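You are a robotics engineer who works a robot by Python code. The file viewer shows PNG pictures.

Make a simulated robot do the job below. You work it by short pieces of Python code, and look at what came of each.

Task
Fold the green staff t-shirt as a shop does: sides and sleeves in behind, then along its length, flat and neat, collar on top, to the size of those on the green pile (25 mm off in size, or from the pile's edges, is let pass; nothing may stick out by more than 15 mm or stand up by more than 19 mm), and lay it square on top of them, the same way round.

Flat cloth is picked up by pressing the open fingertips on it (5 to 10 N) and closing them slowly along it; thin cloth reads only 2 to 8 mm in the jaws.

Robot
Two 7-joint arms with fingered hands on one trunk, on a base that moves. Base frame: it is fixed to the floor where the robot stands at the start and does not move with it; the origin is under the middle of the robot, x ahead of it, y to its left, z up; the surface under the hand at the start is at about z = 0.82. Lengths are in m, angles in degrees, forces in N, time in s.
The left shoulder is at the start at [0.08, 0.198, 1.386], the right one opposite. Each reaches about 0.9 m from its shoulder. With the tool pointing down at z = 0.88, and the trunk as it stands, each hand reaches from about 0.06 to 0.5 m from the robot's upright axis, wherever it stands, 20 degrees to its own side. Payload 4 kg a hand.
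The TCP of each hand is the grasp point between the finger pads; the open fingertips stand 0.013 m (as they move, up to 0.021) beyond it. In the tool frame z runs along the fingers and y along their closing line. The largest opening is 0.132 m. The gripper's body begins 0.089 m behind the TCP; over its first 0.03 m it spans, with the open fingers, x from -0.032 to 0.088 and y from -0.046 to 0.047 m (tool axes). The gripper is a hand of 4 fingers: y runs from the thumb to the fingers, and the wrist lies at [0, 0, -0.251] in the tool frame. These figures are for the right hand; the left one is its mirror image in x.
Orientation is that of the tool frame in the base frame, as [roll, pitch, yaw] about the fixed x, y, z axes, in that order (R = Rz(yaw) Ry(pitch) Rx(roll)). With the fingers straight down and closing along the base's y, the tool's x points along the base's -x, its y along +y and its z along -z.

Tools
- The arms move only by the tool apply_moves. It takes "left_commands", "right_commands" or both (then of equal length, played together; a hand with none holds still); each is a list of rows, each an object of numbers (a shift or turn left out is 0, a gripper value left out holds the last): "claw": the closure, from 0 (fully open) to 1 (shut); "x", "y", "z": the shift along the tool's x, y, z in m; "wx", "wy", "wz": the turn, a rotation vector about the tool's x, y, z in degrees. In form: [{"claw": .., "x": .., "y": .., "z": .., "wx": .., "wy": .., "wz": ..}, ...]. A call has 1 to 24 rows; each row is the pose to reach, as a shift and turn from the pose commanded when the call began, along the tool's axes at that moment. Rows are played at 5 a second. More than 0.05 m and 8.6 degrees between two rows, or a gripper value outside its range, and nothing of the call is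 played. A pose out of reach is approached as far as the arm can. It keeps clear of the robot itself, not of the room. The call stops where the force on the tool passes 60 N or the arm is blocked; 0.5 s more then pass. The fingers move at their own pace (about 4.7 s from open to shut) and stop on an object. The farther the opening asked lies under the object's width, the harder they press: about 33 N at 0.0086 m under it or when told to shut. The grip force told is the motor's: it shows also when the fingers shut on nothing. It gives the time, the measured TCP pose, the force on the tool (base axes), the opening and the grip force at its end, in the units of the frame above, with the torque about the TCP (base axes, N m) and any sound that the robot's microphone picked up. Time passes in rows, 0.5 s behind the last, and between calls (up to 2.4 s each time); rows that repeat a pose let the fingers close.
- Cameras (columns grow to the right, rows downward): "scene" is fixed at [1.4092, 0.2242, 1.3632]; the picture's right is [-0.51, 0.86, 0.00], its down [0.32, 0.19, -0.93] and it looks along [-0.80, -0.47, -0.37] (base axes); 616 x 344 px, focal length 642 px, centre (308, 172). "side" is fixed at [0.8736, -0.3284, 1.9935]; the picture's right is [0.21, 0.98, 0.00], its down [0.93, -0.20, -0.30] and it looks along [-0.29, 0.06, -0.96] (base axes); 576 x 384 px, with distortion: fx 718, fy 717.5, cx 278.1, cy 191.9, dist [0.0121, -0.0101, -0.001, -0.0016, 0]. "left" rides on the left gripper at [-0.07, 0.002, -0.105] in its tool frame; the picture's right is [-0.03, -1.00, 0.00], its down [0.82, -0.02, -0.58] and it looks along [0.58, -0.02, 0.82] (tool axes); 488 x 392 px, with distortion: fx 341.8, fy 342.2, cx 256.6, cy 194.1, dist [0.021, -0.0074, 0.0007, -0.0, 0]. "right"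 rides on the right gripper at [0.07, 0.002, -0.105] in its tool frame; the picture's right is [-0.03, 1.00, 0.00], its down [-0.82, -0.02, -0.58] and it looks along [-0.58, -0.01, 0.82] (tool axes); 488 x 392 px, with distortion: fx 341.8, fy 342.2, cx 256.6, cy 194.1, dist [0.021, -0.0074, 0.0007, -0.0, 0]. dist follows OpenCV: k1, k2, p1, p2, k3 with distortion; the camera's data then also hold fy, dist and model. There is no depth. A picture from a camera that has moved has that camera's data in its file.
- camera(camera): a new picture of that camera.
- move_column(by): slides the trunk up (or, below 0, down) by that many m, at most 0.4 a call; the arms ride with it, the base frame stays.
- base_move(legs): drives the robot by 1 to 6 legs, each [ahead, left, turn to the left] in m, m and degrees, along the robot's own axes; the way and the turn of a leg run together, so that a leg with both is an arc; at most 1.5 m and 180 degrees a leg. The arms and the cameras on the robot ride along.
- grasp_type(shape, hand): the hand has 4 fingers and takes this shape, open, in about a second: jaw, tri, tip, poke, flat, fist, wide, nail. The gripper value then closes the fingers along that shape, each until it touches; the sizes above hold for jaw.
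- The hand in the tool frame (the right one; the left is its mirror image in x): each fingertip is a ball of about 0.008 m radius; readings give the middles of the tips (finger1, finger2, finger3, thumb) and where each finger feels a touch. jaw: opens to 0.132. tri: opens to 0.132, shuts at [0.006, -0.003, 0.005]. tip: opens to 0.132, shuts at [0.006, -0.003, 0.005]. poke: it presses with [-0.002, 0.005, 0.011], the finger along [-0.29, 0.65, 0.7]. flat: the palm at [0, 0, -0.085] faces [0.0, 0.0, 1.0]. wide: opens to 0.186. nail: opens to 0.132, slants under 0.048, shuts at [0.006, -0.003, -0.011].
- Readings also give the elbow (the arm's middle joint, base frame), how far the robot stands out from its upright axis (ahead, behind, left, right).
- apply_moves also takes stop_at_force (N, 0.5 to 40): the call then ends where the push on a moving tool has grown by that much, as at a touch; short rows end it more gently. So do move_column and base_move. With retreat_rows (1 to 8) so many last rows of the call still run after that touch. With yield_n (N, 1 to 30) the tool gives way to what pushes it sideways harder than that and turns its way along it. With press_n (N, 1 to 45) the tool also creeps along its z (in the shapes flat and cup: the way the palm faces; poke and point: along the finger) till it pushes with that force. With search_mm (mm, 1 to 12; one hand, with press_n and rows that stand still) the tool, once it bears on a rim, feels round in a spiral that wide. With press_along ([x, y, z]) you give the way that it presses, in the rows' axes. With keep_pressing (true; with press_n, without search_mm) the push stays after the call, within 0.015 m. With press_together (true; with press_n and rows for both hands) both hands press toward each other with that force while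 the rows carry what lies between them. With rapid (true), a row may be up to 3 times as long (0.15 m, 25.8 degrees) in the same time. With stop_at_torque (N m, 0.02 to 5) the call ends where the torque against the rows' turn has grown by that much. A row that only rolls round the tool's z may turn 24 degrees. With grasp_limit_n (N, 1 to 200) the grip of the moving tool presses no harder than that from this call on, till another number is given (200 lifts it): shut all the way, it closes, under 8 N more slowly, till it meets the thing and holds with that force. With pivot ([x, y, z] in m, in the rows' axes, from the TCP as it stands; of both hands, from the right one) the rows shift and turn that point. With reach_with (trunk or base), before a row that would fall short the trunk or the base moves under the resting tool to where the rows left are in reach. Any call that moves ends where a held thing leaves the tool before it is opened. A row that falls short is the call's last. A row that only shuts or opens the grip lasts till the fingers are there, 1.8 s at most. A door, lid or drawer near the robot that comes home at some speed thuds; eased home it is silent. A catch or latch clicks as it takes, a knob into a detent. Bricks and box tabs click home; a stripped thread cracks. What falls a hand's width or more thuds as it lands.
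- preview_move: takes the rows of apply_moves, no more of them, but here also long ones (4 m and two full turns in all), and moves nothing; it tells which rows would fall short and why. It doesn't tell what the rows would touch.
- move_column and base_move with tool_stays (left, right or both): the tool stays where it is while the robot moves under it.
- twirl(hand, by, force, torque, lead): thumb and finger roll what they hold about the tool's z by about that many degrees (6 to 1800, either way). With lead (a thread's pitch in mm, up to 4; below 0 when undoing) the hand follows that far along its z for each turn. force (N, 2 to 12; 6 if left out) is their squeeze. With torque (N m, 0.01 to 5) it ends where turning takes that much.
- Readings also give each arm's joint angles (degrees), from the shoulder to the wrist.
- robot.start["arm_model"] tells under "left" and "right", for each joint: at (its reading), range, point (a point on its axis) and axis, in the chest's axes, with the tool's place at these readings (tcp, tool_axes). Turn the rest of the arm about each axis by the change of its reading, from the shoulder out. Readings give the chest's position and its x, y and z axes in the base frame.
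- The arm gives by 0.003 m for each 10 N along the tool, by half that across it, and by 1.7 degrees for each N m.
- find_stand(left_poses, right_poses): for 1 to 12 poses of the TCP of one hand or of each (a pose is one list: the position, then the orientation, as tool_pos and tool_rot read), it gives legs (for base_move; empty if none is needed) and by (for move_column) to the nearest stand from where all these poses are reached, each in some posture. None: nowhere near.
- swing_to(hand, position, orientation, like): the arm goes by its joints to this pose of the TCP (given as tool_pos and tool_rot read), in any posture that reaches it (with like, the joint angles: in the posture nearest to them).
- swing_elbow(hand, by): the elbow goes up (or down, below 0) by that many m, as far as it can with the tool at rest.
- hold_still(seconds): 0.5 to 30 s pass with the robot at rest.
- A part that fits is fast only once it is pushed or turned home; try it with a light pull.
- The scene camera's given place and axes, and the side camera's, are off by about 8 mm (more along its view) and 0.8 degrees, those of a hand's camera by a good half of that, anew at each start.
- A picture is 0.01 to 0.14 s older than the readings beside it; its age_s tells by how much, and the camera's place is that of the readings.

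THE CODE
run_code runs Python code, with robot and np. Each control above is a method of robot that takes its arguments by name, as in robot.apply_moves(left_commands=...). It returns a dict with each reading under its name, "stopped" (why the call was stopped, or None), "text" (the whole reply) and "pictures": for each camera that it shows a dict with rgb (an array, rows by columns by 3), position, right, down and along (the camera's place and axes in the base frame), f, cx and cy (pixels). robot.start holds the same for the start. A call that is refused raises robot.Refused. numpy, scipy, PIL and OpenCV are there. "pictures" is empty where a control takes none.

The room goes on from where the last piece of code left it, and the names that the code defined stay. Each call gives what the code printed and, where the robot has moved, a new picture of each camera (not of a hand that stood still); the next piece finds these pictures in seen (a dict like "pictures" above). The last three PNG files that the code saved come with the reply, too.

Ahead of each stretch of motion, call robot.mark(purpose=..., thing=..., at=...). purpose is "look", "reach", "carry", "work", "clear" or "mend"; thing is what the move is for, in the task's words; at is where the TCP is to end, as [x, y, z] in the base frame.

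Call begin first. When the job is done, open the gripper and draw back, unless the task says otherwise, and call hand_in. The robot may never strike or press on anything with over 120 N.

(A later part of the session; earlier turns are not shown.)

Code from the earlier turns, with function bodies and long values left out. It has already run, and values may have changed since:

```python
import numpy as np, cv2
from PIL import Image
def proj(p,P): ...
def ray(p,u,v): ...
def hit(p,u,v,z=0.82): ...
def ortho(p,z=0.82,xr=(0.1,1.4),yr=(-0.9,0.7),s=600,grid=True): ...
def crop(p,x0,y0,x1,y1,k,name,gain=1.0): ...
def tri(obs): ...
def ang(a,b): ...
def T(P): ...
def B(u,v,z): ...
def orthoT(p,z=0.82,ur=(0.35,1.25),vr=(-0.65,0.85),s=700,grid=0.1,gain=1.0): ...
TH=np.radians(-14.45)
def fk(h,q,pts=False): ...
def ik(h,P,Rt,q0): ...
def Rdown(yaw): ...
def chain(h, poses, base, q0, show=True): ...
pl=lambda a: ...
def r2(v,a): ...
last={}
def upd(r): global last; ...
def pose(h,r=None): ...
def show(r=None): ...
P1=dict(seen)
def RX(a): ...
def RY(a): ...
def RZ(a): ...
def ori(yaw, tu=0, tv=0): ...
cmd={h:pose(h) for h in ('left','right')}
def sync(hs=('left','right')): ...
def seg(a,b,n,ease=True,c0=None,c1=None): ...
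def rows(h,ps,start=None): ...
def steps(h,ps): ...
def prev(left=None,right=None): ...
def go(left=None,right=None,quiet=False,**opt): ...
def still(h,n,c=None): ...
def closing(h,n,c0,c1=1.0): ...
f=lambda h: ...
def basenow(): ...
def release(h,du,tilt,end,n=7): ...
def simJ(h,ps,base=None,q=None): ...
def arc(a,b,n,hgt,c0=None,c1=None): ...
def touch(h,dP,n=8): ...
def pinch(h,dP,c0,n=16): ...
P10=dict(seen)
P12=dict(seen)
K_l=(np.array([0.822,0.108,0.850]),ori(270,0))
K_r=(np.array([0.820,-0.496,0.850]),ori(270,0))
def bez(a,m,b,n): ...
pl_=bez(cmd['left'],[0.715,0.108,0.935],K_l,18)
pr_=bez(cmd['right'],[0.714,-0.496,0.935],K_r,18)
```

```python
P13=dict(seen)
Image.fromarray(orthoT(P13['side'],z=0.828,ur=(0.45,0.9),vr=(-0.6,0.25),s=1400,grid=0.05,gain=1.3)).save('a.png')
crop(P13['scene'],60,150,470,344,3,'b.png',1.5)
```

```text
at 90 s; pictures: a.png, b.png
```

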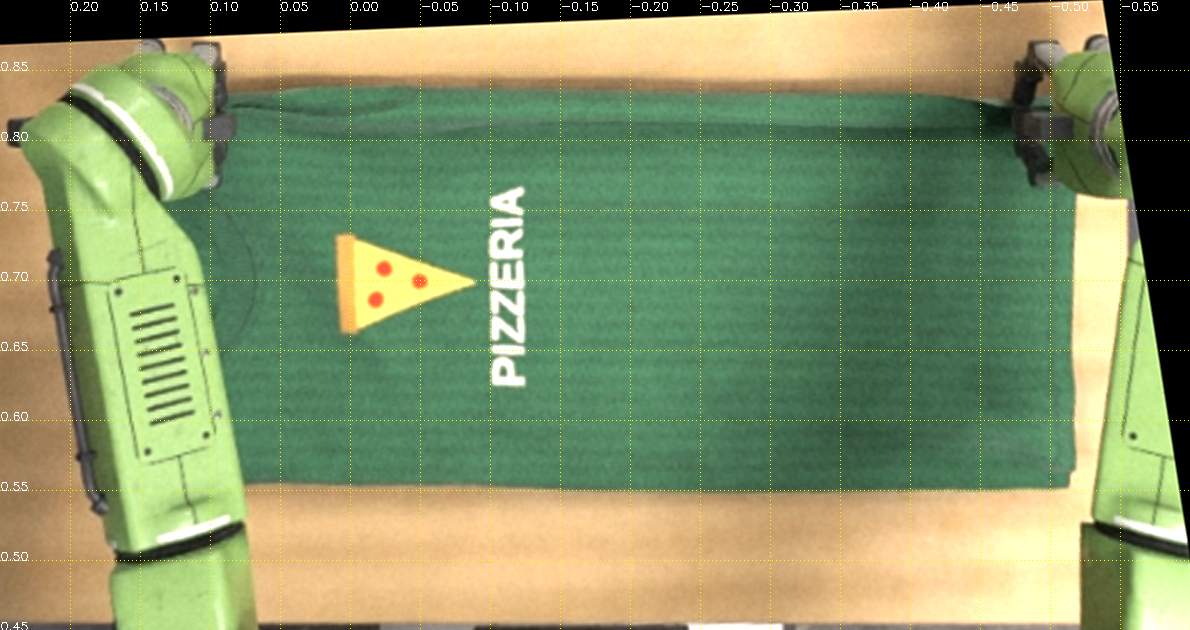

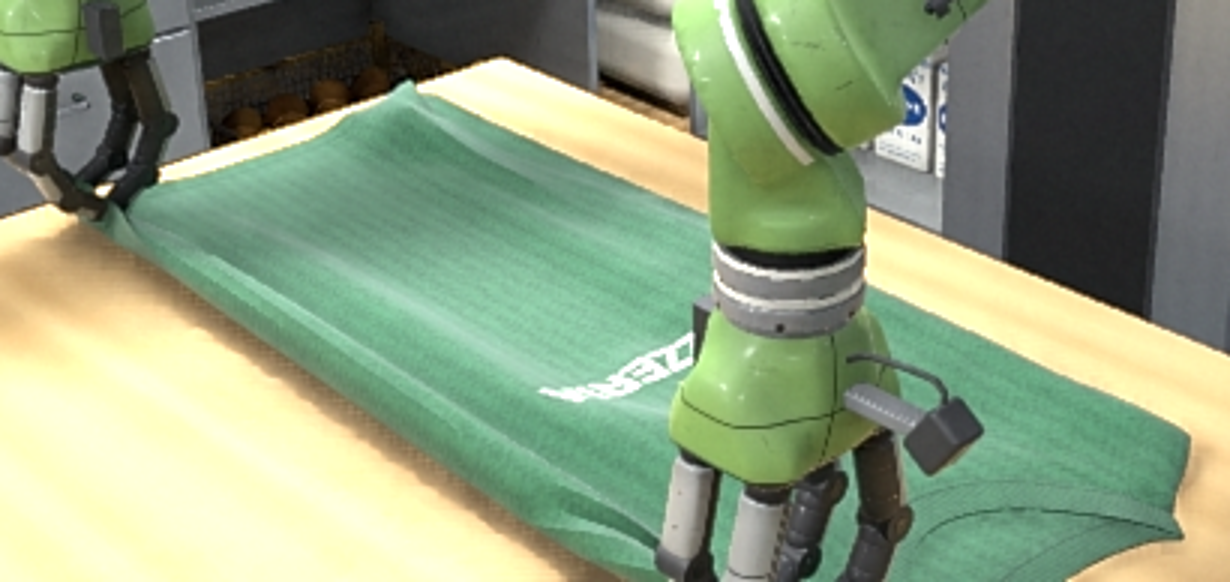

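```python
def release2(h,P,du,end):
    R=ori(270);a=(np.array(P),R);a2=(a[0]+[0.002,0,0.001],R);b=(a[0]+[du,0,0.005],R);c=(a[0]+[du-0.004,0,0.035],R)
    return seg(cmd[h],a,4,True,1.0,1.0)+seg(a,a2,2,False,1.0,0.86)+seg(a2,b,5,False,0.86,0.72)+seg(b,c,3,False,0.72,0.65)+seg(c,end,8,True,0.65,0.55)
pl_=release2('left',[0.829,0.108,0.841],0.026,(np.array([0.76,0.10,0.97]),ori(270)));pr_=release2('right',[0.831,-0.496,0.841],0.026,(np.array([0.76,-0.49,0.97]),ori(270)))
print(simJ('left',pl_)[:,7].max(),simJ('right',pr_)[:,7].max())
robot.mark(purpose='clear',thing='green staff t-shirt',at=B(0.76,0.10,0.97).tolist())
r=go(pl_,pr_)
```

```text
0.005111180166956797 0.005084205337330049
t 96.0 stopped None
base [ 0.234 -0.2  ] 0.1 chest z 1.4225
left [0.7595, 0.0995, 0.9707] z [ 0.002 -0.002 -1.   ] x [-0.001 -1.     0.002] F [ 1.306  0.543 -1.   ] w 0.0584 g 0.0 q [13.0, -2.1, 54.5, 52.4, 131.8, 132.0, -61.3]
right [0.7594, -0.4902, 0.9705] z [ 0.003 -0.    -1.   ] x [-0.003 -1.    -0.   ] F [ 0.122 -0.072 -0.1  ] w 0.059 g 0.0 q [11.9, -2.4, 53.9, 53.6, 131.5, 132.3, -60.3]
at 96 s; pictures: scene, right, left, side
```

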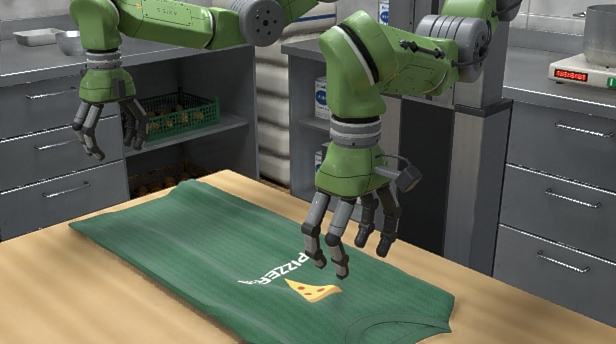

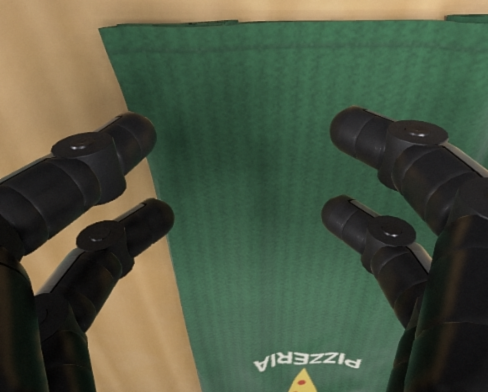

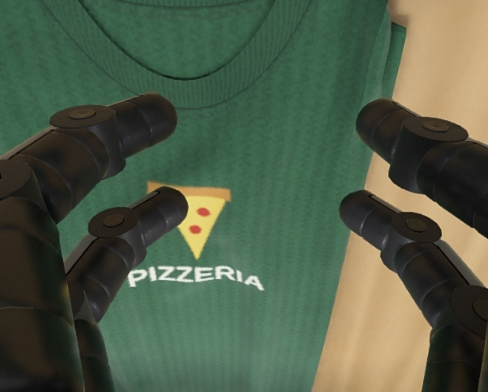

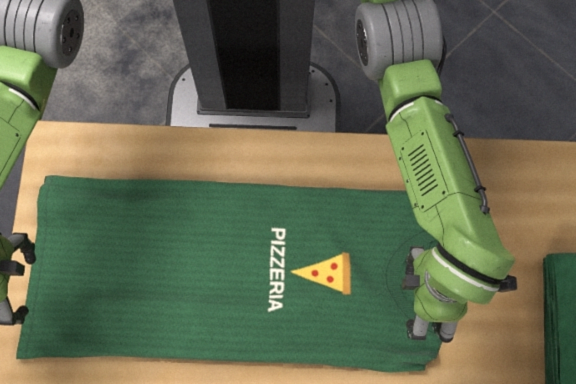

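```python
P14=dict(seen)
Image.fromarray(orthoT(P14['side'],z=0.828,ur=(0.45,0.9),vr=(-0.6,0.25),s=1400,grid=0.05,gain=1.3)).save('a.png')
crop(P14['scene'],60,150,470,344,3,'b.png',1.5)
Image.fromarray(orthoT(P14['left'],z=0.828,ur=(0.5,0.95),vr=(-0.35,0.2),s=1800,grid=0.05,gain=1.5)).save('c.png')
```

```text
at 96 s; pictures: a.png, b.png, c.png
```

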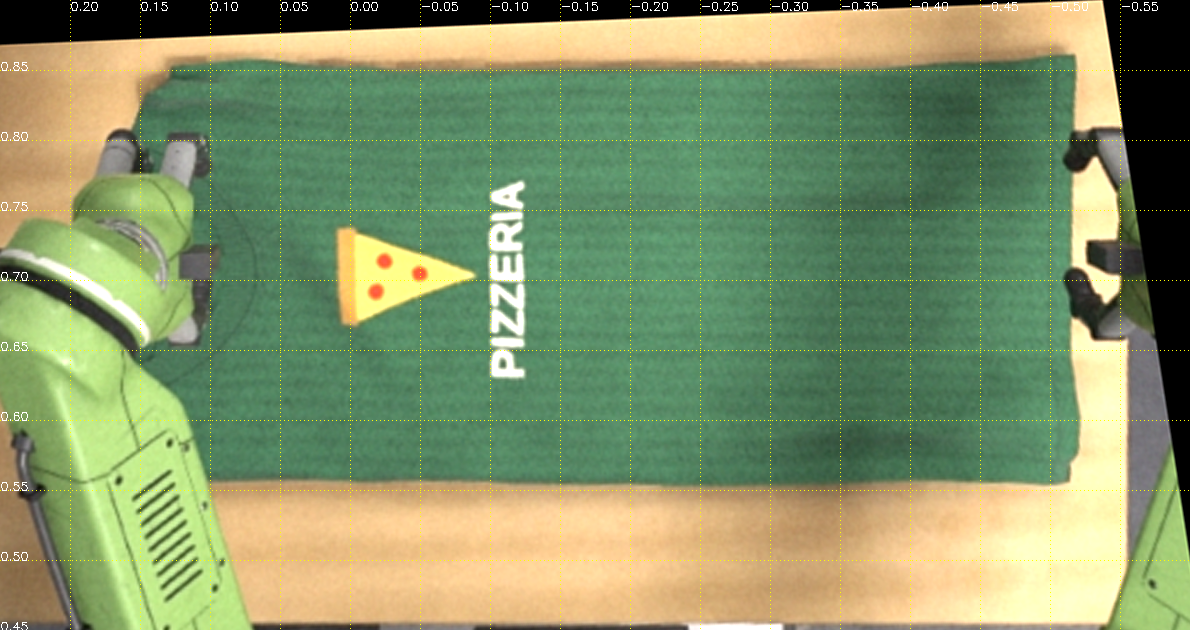

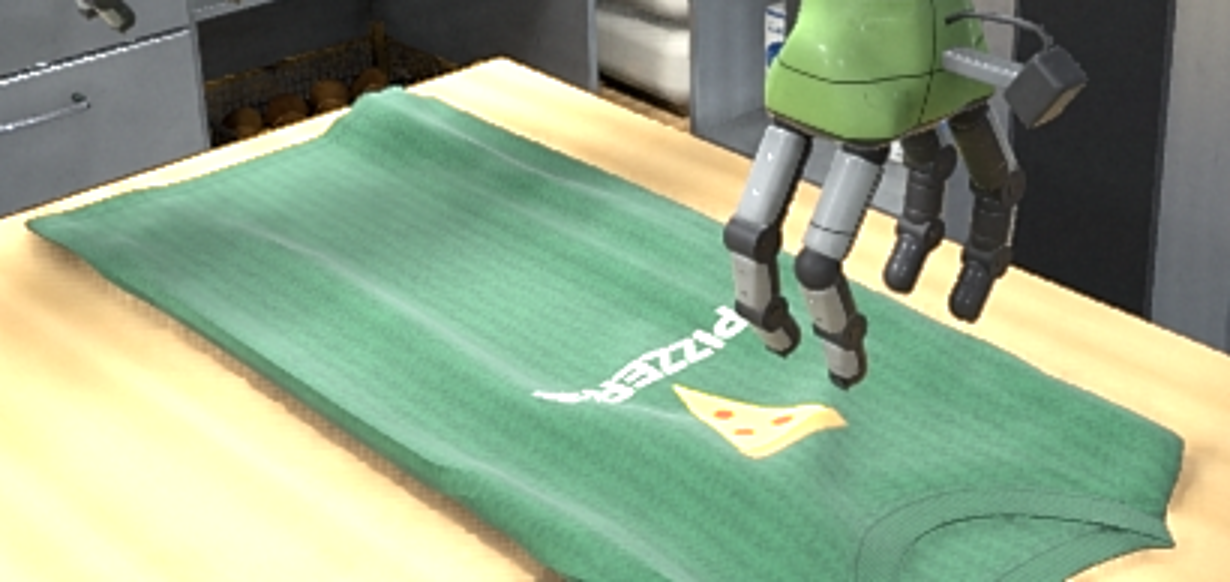

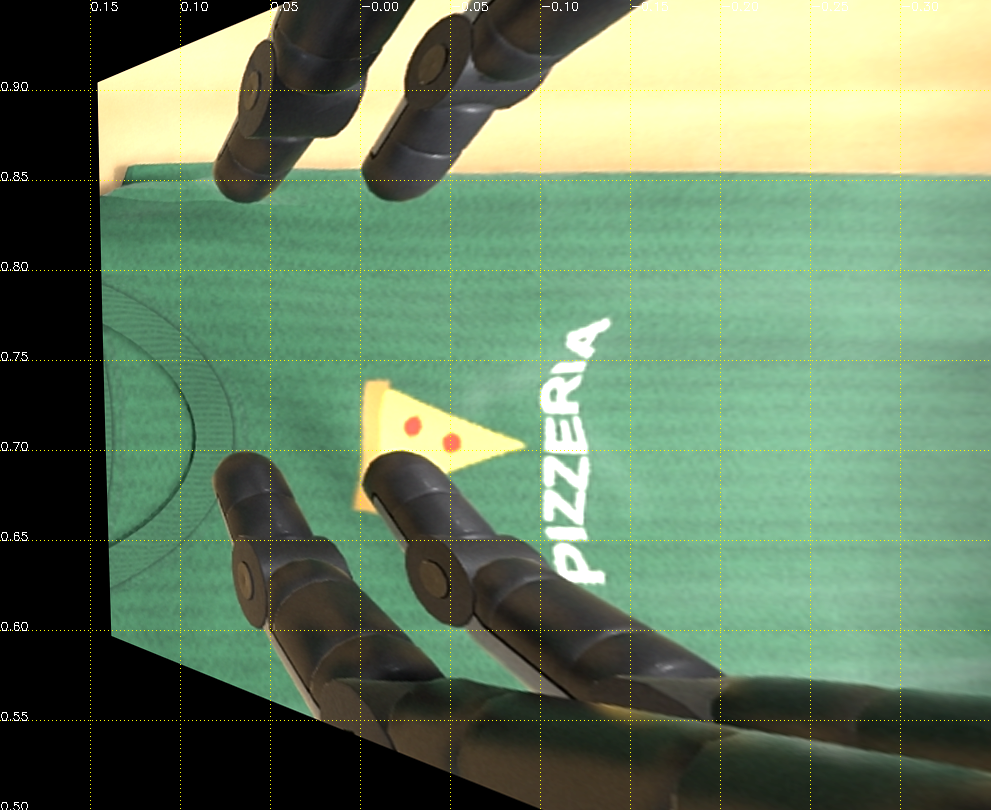

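```python
print('far leg foot',T(hit(P1['right'],272,146,0)),T(hit(P1['right'],268,146,0)),T(hit(P1['right'],276,146,0)))
a=orthoT(P10['right'],z=0.2,ur=(-0.1,0.6),vr=(-0.8,0.3),s=900,grid=0.05,gain=2.0);Image.fromarray(a).save('a.png')
a=orthoT(P10['left'],z=0.2,ur=(-0.1,0.6),vr=(-0.8,0.3),s=900,grid=0.05,gain=2.0);Image.fromarray(a).save('b.png')
crop(P1['right'],200,0,380,392,3,'c.png',2.0)
```

```text
far leg foot [ 1.108 -0.554  0.   ] [ 1.108 -0.569  0.   ] [ 1.109 -0.539  0.   ]
at 96 s; pictures: a.png, b.png, c.png
```

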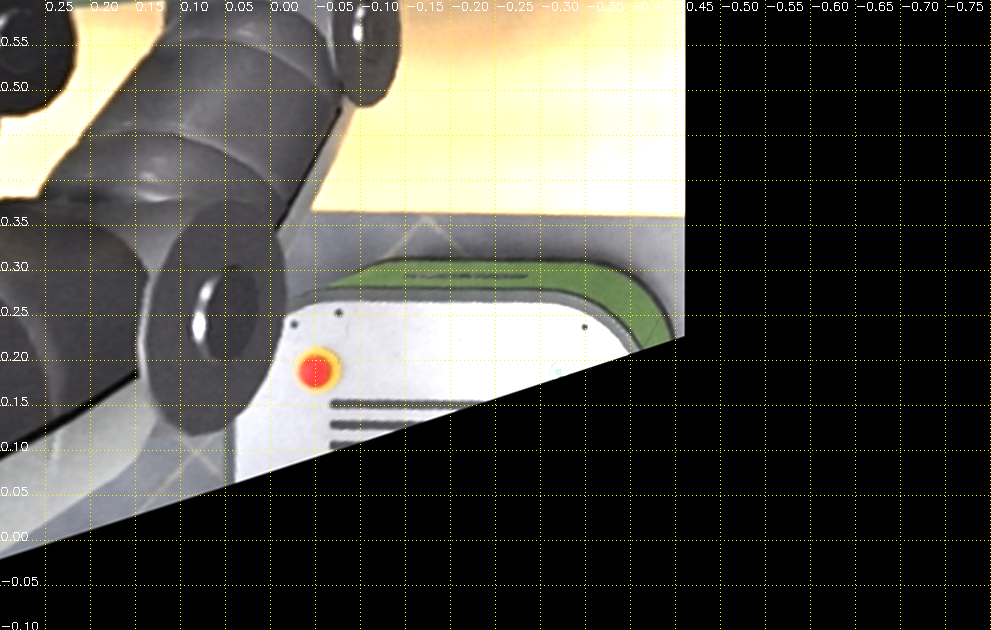

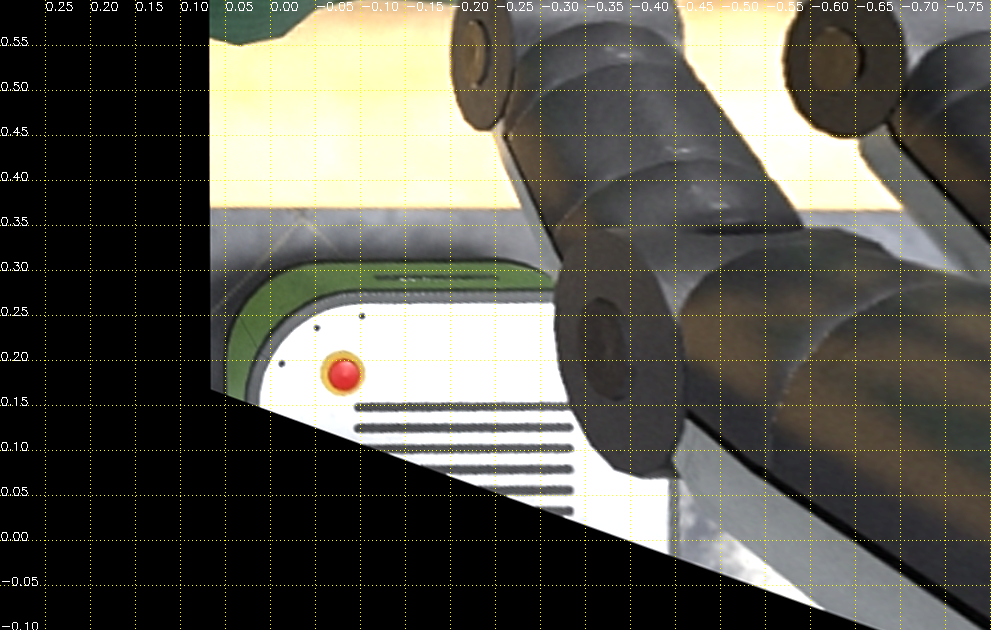

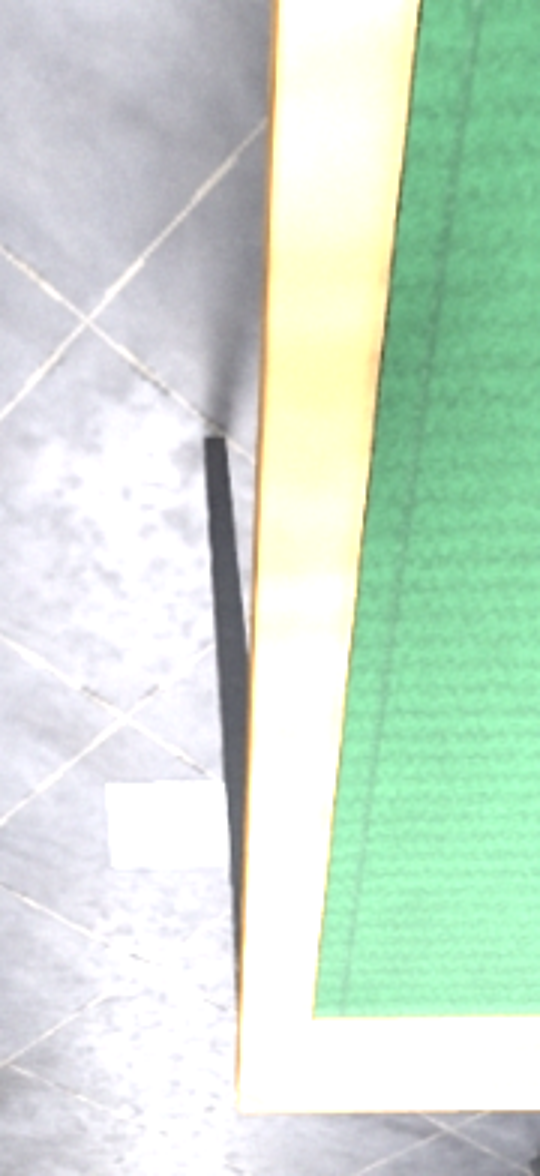

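```python
def ride(p,b0,b1):
    R=RZ(b1[2]-b0[2]);return (R@(p[0]-np.array([b0[0],b0[1],0]))+np.array([b1[0],b1[1],0]),R@p[1])
def baseT():
    x,y,hd=last['robot x, y, heading'];t=T([x,y,0]);return (t[0],t[1],hd-np.degrees(TH))
def leg(b0,b1):
    d=np.array([b1[0]-b0[0],b1[1]-b0[1],0]);turn=b1[2]-b0[2];th=np.radians(turn)
    k=1 if abs(th)<1e-6 else (th/2)/np.sin(th/2)
    a=RZ(-b0[2]-turn/2)@d*k;return [float(a[0]),float(a[1]),float(turn)]
def legpath(b0,lg,n=20):
    b=np.array(b0,float);out=[]
    for i in range(n):
        b[:2]+=(RZ(b[2]+lg[2]/n/2)@np.array([lg[0]/n,lg[1]/n,0]))[:2];b[2]+=lg[2]/n;out.append(b.copy())
    return out
def clear(b,pt):
    d=RZ(-b[2])@np.array([pt[0]-b[0],pt[1]-b[1],0]);q=np.abs(d[:2])-[0.152,0.146]
    return np.linalg.norm(np.maximum(q,0))+min(max(q),0)-0.10
b0=baseT();b1=(0.155,-0.415,51)
lg=leg(b0,b1);print(lg,'leg clearance',min(clear(b,(0.455,-0.535)) for b in legpath(b0,lg)))
N_=(np.array([0.587,-0.203,0.852]),ori(360));F_=(np.array([0.819,-0.203,0.852]),ori(360))
bb=(b1[0],b1[1],b1[2],1.4225);Q={}
for h,tg in (('left',N_),('right',F_)):
    a=ride(cmd[h],b0,b1);print(h,a[0])
    ps=seg(a,tg,8,False)+[(tg[0]+[0,0,dz],tg[1]) for dz in (-0.016,0.1,0.2,0.3,0.36)]
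    o=simJ(h,ps,bb);print(np.round(o[7:]));Q[h]=o
def links(h,q,b):
    P,R,pts=fk(h,q,True);w=P-0.251*R[:,2];L=[pts[1],pts[2],pts[3],w,P]
    return [RZ(b[2])@x+np.array([b[0],b[1],b[3]]) for x in L]
def armdist(ql,qr,b):
    S=lambda L:np.concatenate([np.linspace(L[i],L[i+1],15) for i in range(4)])
    A,Bb=S(links('left',ql,b)),S(links('right',qr,b));return np.linalg.norm(A[:,None]-Bb[None],axis=2).min()
print([round(armdist(Q['left'][i,:7],Q['right'][i,:7],bb),3) for i in range(len(Q['left']))])
```

```text
[-0.16950720659340363, -0.16475567681303369, 50.85] leg clearance 0.06265620011235257
left [0.254 0.182 0.97 ]
[[-48.  37.   8.  34. 151.  95.  59.   0.]
 [-48.  41.   4.  31. 154.  89.  61.   0.]
 [-48.  26.  29.  41. 140. 119.  47.   0.]
 [-48.  23.  47.  37. 128. 137.  35.   0.]
 [-48.  28.  64.  22. 118. 150.  25.   0.]
 [-48.  35.  70.  10. 113. 156.  20.   0.]]
right [ 0.712 -0.19   0.97 ]
[[  20.   35.   16.   26.  153.   92.  -87.    0.]
 [  20.   39.   10.   23.  155.   87.  -85.    0.]
 [  20.   23.   39.   31.  142.  114.  -97.    0.]
 [  20.   22.   56.   26.  133.  130. -107.    0.]
 [  20.   28.   69.   14.  124.  143. -116.    0.]
 [  20.   35.   74.    4.  119.  149. -121.    0.]]
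[np.float64(0.395), np.float64(0.395), np.float64(0.395), np.float64(0.349), np.float64(0.292), np.float64(0.237), np.float64(0.183), np.float64(0.137), np.float64(0.144), np.float64(0.119), np.float64(0.119), np.float64(0.119), np.float64(0.119)]
at 96 s; pictures: none, as the robot has not moved
```

```python
robot.mark(purpose='reach',thing='green staff t-shirt, length fold line',at=B(0.587,-0.203,0.84).tolist())
r=upd(robot.base_move(legs=[lg]));sync();show()
N_=(np.array([0.587,-0.203,0.856]),ori(360));F_=(np.array([0.819,-0.203,0.856]),ori(360))
def over(a,b,n,c0,c1,zm):
    ps=bez(a,[b[0][0]*0.85+a[0][0]*0.15,b[0][1]*0.85+a[0][1]*0.15,zm],b,n)
    return [(p[0],p[1],c0+(c1-c0)*(i+1)/n) for i,p in enumerate(ps)]
pl_=over(cmd['left'],N_,20,0.55,0.55,0.97);pr_=over(cmd['right'],F_,20,0.55,0.55,0.97)
prev(pl_,pr_)
```

```text
t 98.9 stopped None
base [ 0.161 -0.414] 51.2 chest z 1.4225
left [0.2534, 0.1826, 0.9694] z [ 0.001 -0.001 -1.   ] x [ 0.782 -0.623  0.002] F [-0.927  0.794  0.6  ] w 0.0584 g 0.0 q [13.1, -2.2, 54.5, 52.4, 131.9, 131.9, -61.3]
right [0.7151, -0.1842, 0.9698] z [ 0.002  0.    -1.   ] x [ 0.781 -0.625  0.002] F [ 3.342  0.655 -0.2  ] w 0.059 g 0.0 q [11.8, -2.3, 53.9, 53.5, 131.5, 132.3, -60.3]
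left max step [0.039 2.405]
right max step [0.01  2.411]
every row is in reach
left fingertips at the last pose, as now bent (base frame): [[0.491, -0.375, 0.852], [0.526, -0.384, 0.852], [0.544, -0.313, 0.852], [0.51, -0.304, 0.852]]
right fingertips at the last pose, as now bent (base frame): [[0.75, -0.442, 0.851], [0.715, -0.434, 0.852], [0.734, -0.361, 0.852], [0.769, -0.369, 0.852]]
at 99 s; pictures: scene, right, left, side
```

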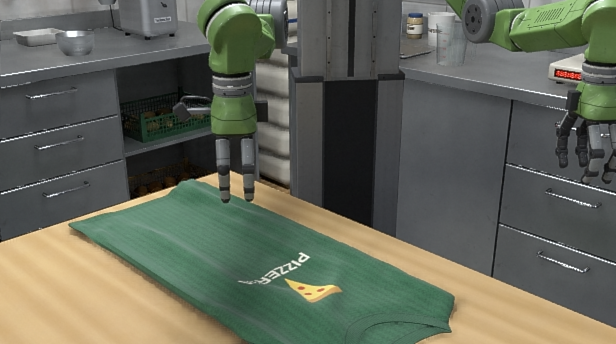

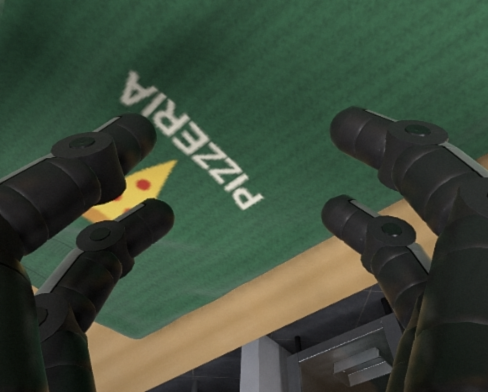

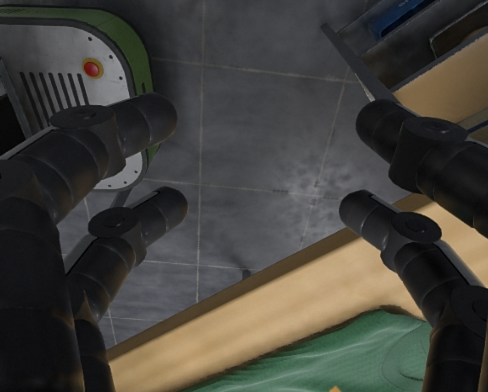

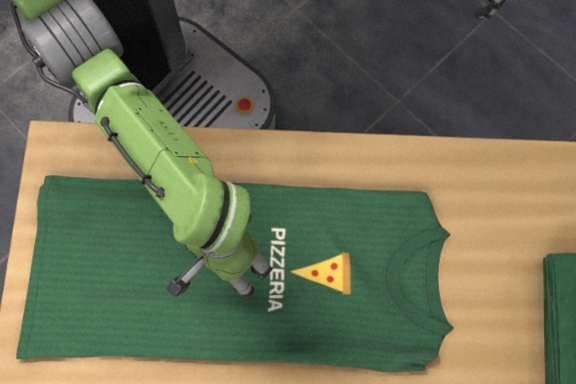

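```python
P15=dict(seen)
Image.fromarray(orthoT(P15['side'],z=0.828,ur=(0.45,0.9),vr=(-0.6,0.25),s=1400,grid=0.05,gain=1.3)).save('a.png')
print('pizza',T(tri([(P15['side'],291.5,271.5),(P15['right'],177,160)])),T(hit(P15['right'],177,160,0.832)),T(hit(P15['side'],291.5,271.5,0.832)))
print('collar',T(hit(P15['side'],450,235,0.826)),T(hit(P15['side'],454,328,0.826)))
crop(P15['left'],300,0,488,150,6,'b.png',2.2)
print('shelf leg',T(hit(P15['left'],325,26,0)))
```

```text
pizza [ 0.703 -0.087  0.825] [ 0.704 -0.092  0.832] [ 0.705 -0.087  0.832]
collar [0.631 0.175 0.826] [0.785 0.177 0.826]
shelf leg [0.456 0.271 0.   ]
at 99 s; pictures: a.png, b.png
```

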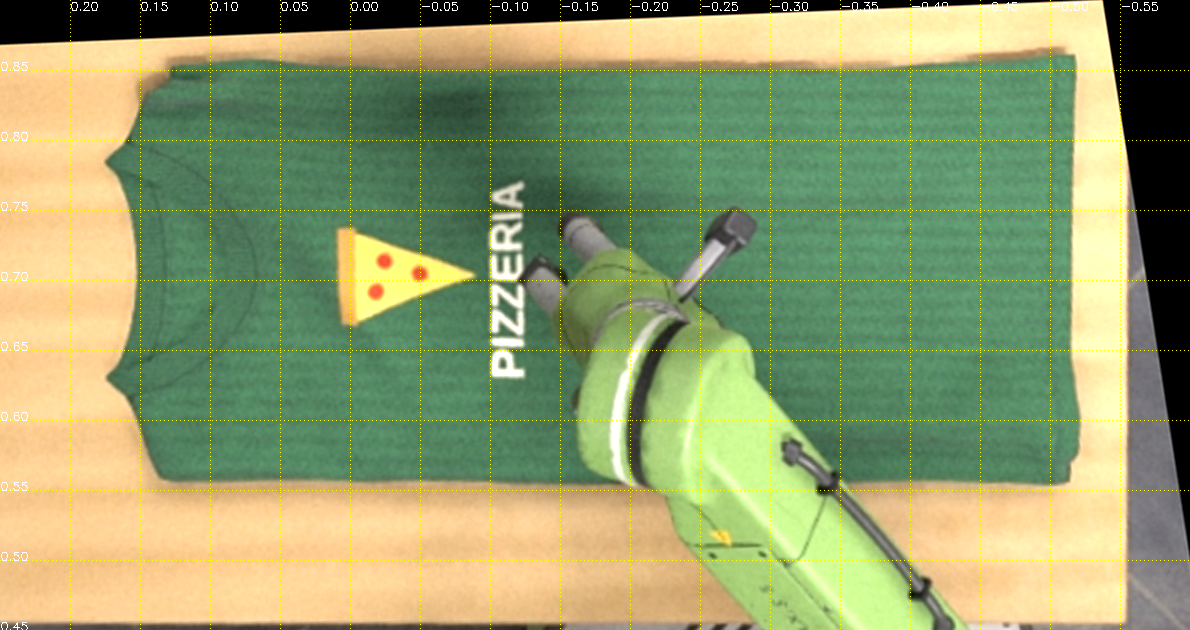

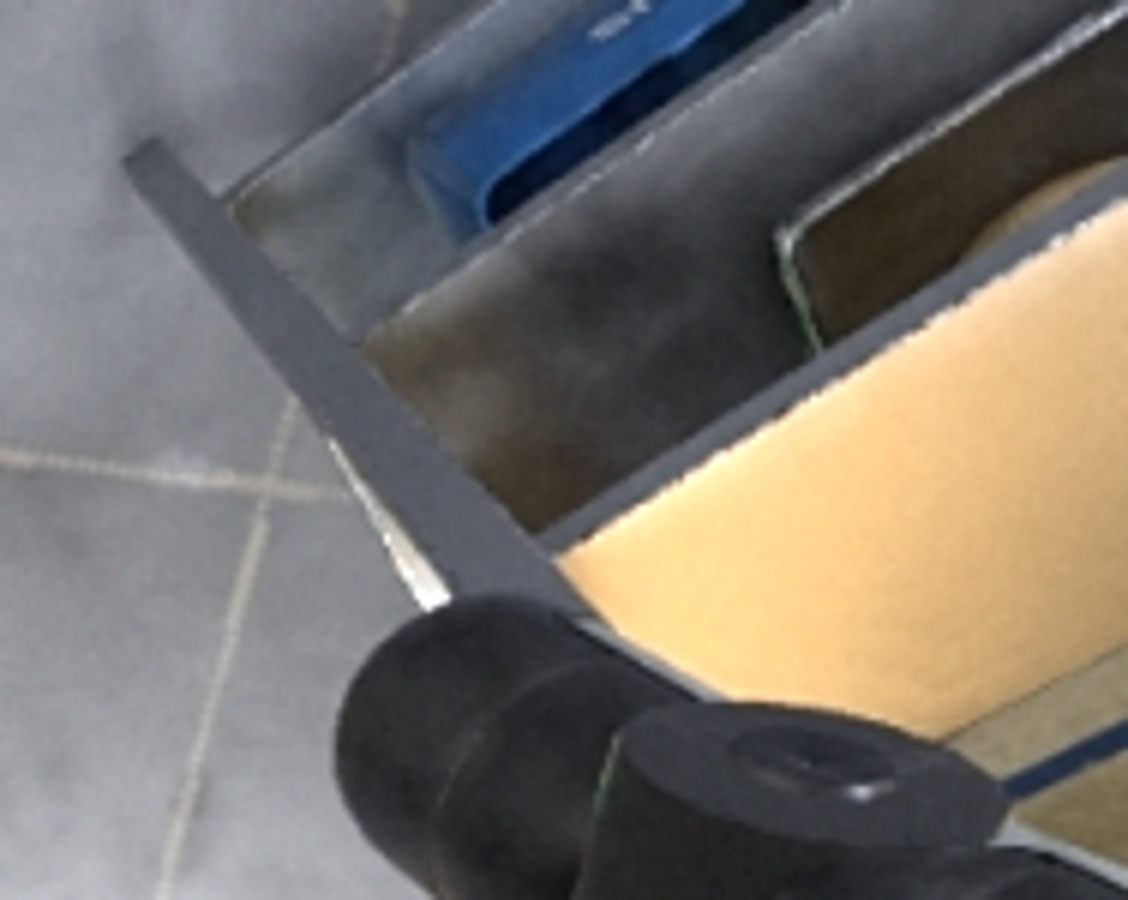

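```python
r=go(pl_,pr_)
```

```text
t 103.9 stopped None
base [ 0.161 -0.414] 51.2 chest z 1.4225
left [0.5882, -0.2036, 0.8569] z [ 0.002  0.003 -1.   ] x [1.    0.003 0.002] F [-0.74   1.668 -0.6  ] w 0.0584 g 0.1 q [-48.8, 32.8, 9.2, 41.6, 148.9, 100.1, 56.7]
right [0.8191, -0.2034, 0.8567] z [ 0.     0.007 -1.   ] x [ 1.    -0.001  0.   ] F [1.378 0.665 1.   ] w 0.059 g 0.2 q [20.6, 27.3, 23.1, 30.5, 151.1, 96.5, -88.5]
at 104 s; pictures: scene, right, left, side
```

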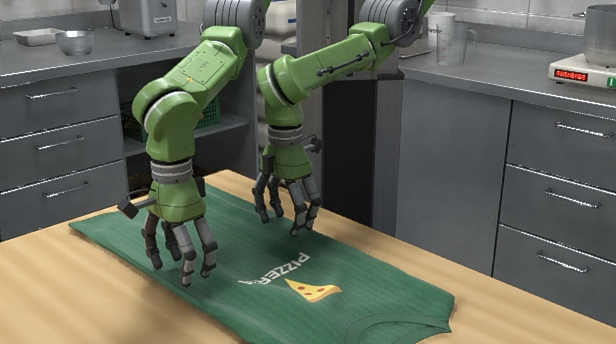

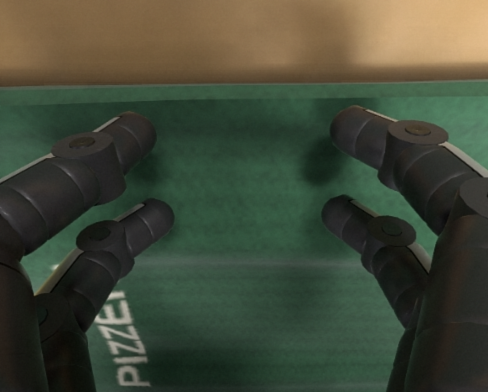

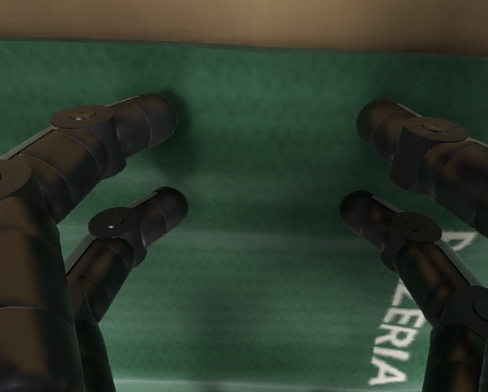

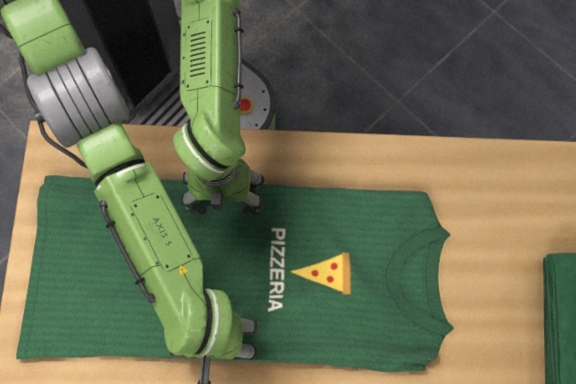

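```python
P16=dict(seen)
print(T(hit(P16['right'],250,83,0.828)),T(hit(P16['right'],250,99,0.832)),T(hit(P16['left'],260,46,0.828)))
print('P of print',T(hit(P16['right'],150,383,0.83)),T(hit(P16['left'],370,383,0.83)))
```

```text
[ 0.846 -0.202  0.828] [ 0.841 -0.202  0.832] [ 0.547 -0.204  0.828]
P of print [ 0.619 -0.117  0.83 ] [ 0.79  -0.111  0.83 ]
at 104 s; pictures: none, as the robot has not moved
```

```python
robot.mark(purpose='reach',thing='green staff t-shirt, length fold line',at=B(0.581,-0.203,0.838).tolist())
r=go(touch('left',np.array([-0.006,0,-0.011]),9),touch('right',np.array([-0.006,0,-0.011]),9),press_n=8)
if min(r['left_contact_force'][2],r['right_contact_force'][2])>3:
    f=lambda h: still(h,3)+closing(h,12,0.55)+still(h,2,1.0)
    r=go(f('left'),f('right'),press_n=8)
print(r['left_fingertips'],r['right_fingertips'])
```

```text
left synced, off 0.0072 0.4
right synced, off 0.0073 0.4
t 106.2 stopped None
base [ 0.161 -0.414] 51.2 chest z 1.4226
left [0.5819, -0.2036, 0.8379] z [ 0.007  0.002 -1.   ] x [1.    0.001 0.007] F [0.223 2.742 7.8  ] w 0.0594 g 0.0 q [-48.7, 33.9, 6.3, 39.7, 151.2, 95.2, 58.7]
right [0.8128, -0.2033, 0.8377] z [ 0.003  0.005 -1.   ] x [ 1.    -0.001  0.003] F [-0.393  0.725  8.8  ] w 0.0594 g 0.0 q [20.2, 29.5, 18.8, 29.0, 152.9, 91.8, -86.1]
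left synced, off 0.0033 0.2
right synced, off 0.0017 0.2
t 115.4 stopped None
base [ 0.161 -0.414] 51.2 chest z 1.4226
left [0.5821, -0.2036, 0.8346] z [ 0.005  0.005 -1.   ] x [1.    0.001 0.005] F [1.934 0.911 7.5  ] w 0.0158 g 33.3 q [-48.8, 34.4, 5.8, 39.0, 151.3, 94.3, 59.1]
right [0.8132, -0.2028, 0.8361] z [ 0.002  0.007 -1.   ] x [ 1.    -0.003  0.002] F [1.84  0.474 8.2  ] w 0.0131 g 32.3 q [20.2, 29.8, 18.4, 28.9, 153.1, 91.5, -85.9]
[[-0.0174, 0.009, 0.0021], [0.018, 0.0097, 0.0025], [0.0178, -0.0097, 0.0028], [-0.0189, -0.009, 0.0022]] [[0.0179, 0.0082, 0.0029], [-0.0175, 0.0106, 0.0027], [-0.0181, -0.0097, 0.0025], [0.0185, -0.0097, 0.0041]]
at 116 s; pictures: scene, right, left, side
```

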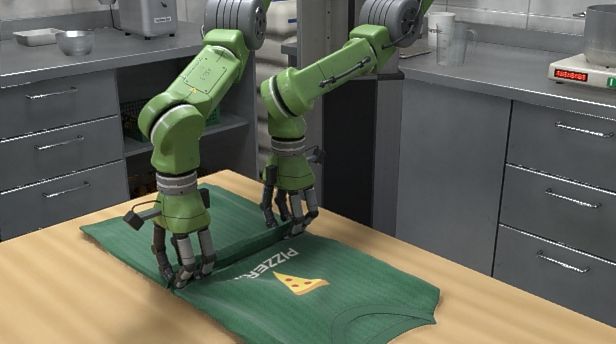

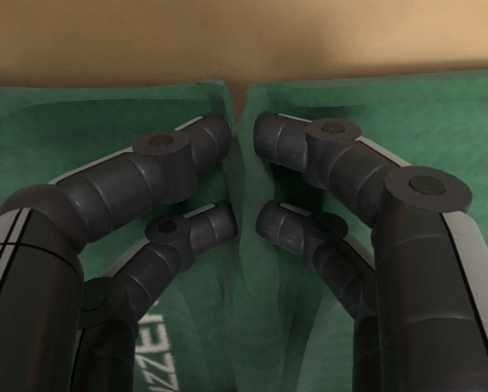

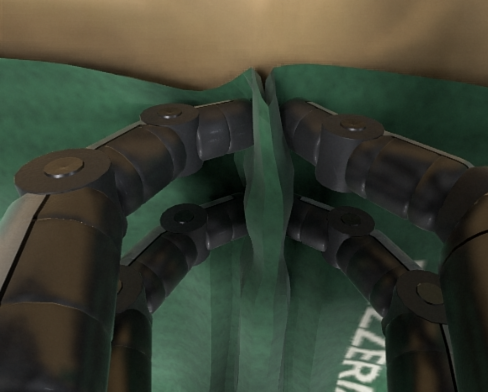

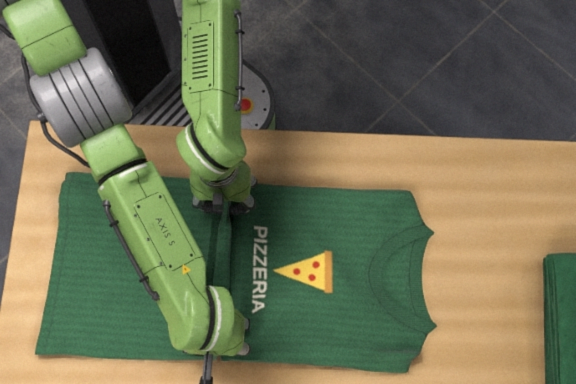

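```python
M_l=(np.array([0.580,-0.203,1.00]),ori(360));M_r=(np.array([0.815,-0.203,1.00]),ori(360))
robot.mark(purpose='work',thing='green staff t-shirt, length fold',at=B(0.58,-0.203,1.21).tolist())
r=go(seg(cmd['left'],M_l,12),seg(cmd['right'],M_r,12))
```

```text
left synced, off 0.0045 0.2
right synced, off 0.004 0.3
t 118.9 stopped None
base [ 0.161 -0.414] 51.2 chest z 1.4225
left [0.5803, -0.2029, 0.9955] z [-0.003 -0.002 -1.   ] x [ 1.     0.001 -0.003] F [ 2.174  1.18  -2.   ] w 0.0157 g 32.9 q [-48.6, 21.7, 32.3, 52.4, 129.6, 135.2, 36.8]
right [0.8152, -0.2034, 0.996] z [-0.005  0.    -1.   ] x [ 1.    -0.003 -0.005] F [ 0.235  1.093 -2.3  ] w 0.0131 g 33.3 q [20.2, 17.1, 48.5, 35.7, 135.4, 126.4, -103.4]
at 119 s; pictures: scene, right, left, side
```

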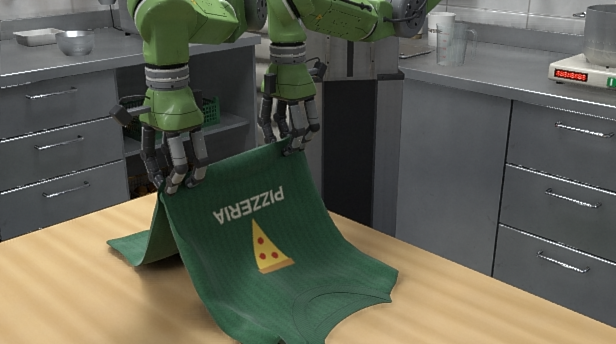

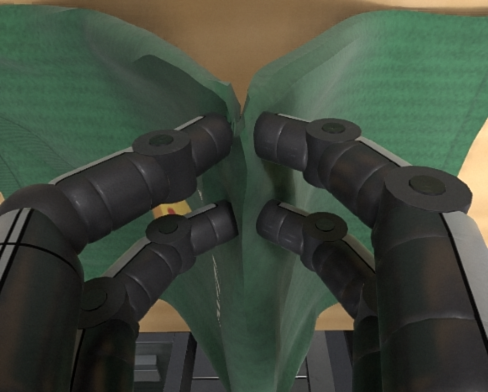

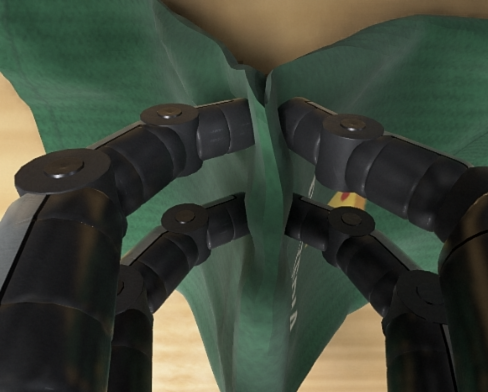

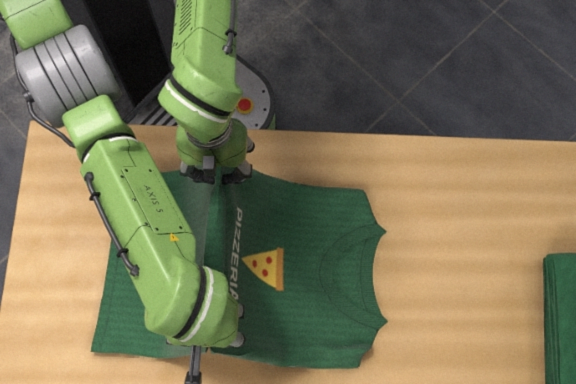

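```python
O_l=(np.array([0.581,-0.203,1.205]),ori(360));O_r=(np.array([0.816,-0.203,1.205]),ori(360))
pl_=seg(cmd['left'],O_l,16);pr_=seg(cmd['right'],O_r,16)
print(np.round(simJ('left',pl_)[-1]),np.round(simJ('right',pr_)[-1]))
t=robot.preview_move(left_commands=rows('left',pl_),right_commands=rows('right',pr_))['text'];print(t)
if t.startswith('every row'): r=go(pl_,pr_)
```

```text
[-48.  29.  74.  15. 108. 162.  15.   0.] [  20.   30.   76.   10.  114.  155. -125.    0.]
every row is in reach
left fingertips at the last pose, as now bent (base frame): [[0.492, -0.345, 1.203], [0.527, -0.354, 1.203], [0.532, -0.335, 1.203], [0.496, -0.327, 1.203]]
right fingertips at the last pose, as now bent (base frame): [[0.754, -0.412, 1.202], [0.719, -0.404, 1.202], [0.723, -0.386, 1.202], [0.758, -0.394, 1.202]]
t 124.9 stopped None
base [ 0.161 -0.414] 51.2 chest z 1.4225
left [0.5808, -0.2016, 1.2049] z [-0.003 -0.002 -1.   ] x [ 1.     0.001 -0.003] F [ 1.322  1.683 -2.6  ] w 0.0155 g 33.6 q [-48.5, 28.3, 75.4, 13.6, 108.2, 161.4, 15.3]
right [0.8154, -0.2022, 1.2049] z [-0.003 -0.003 -1.   ] x [ 1.     0.001 -0.003] F [ 0.288  0.487 -1.8  ] w 0.013 g 33.0 q [20.0, 29.4, 77.2, 9.1, 112.8, 156.1, -125.8]
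at 125 s; pictures: scene, right, left, side
```

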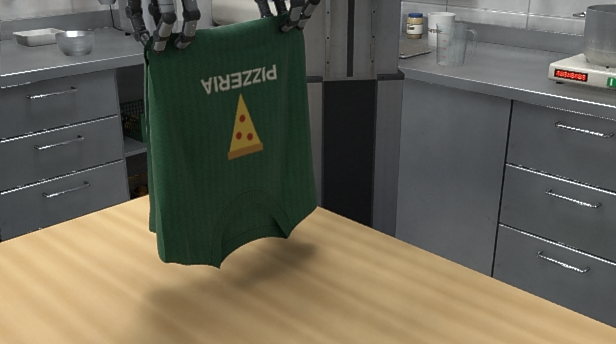

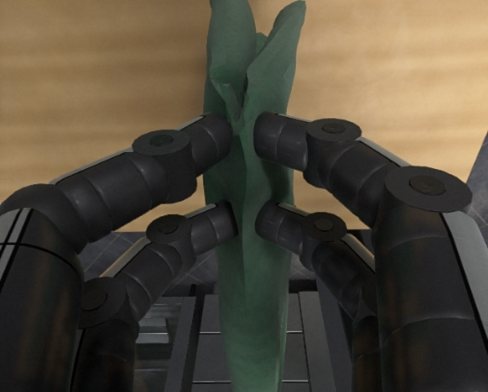

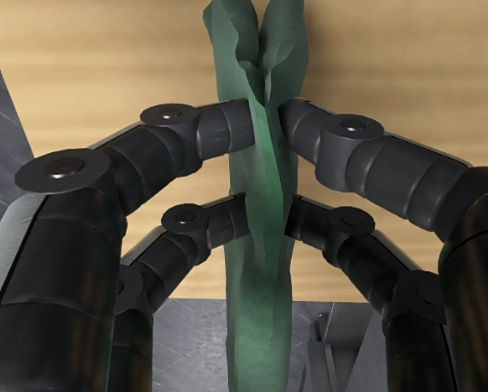

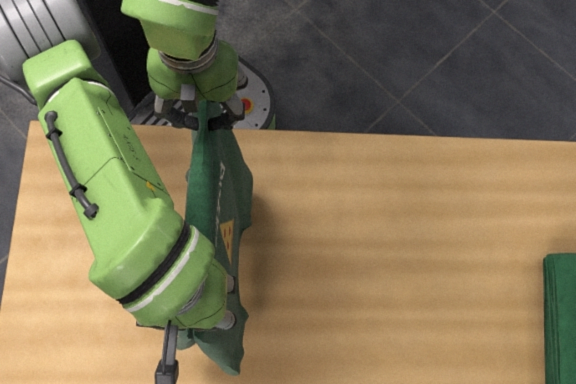

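```python
P17=dict(seen)
crop(P17['scene'],120,0,350,290,4,'a.png',1.5);crop(P17['side'],140,80,300,384,3,'b.png',1.5)
def hitv(p,a,b,v):
    d=T(ray(p,a,b));o=T(p['position']);return o+d*(v-o[1])/d[1]
for n,(a,b) in dict(collarF=(220,268),collarN=(287,239),shF=(162,262),shN=(317,206),hemF=(151,231),pizza=(241,93),topF=(148,45),topN=(303,30)).items(): print(n,hitv(P17['scene'],a,b,-0.185),hitv(P17['scene'],a,b,-0.215))
print(T(tri([(P17['scene'],162,262),(P17['side'],238,374)])),T(tri([(P17['scene'],317,206),(P17['side'],252,178)])))
```

```text
collarF [ 0.758 -0.185  0.825] [ 0.736 -0.215  0.804]
collarN [ 0.607 -0.185  0.822] [ 0.579 -0.215  0.801]
shF [ 0.864 -0.185  0.879] [ 0.847 -0.215  0.86 ]
shN [ 0.529 -0.185  0.863] [ 0.498 -0.215  0.843]
hemF [ 0.877 -0.185  0.936] [ 0.86  -0.215  0.919]
pizza [ 0.699 -0.185  1.11 ] [ 0.675 -0.215  1.1  ]
topF [ 0.854 -0.185  1.204] [ 0.836 -0.215  1.197]
topN [ 0.565 -0.185  1.19 ] [ 0.535 -0.215  1.183]
[ 0.876 -0.163  0.893] [ 0.561 -0.157  0.882]
at 125 s; pictures: a.png, b.png
```

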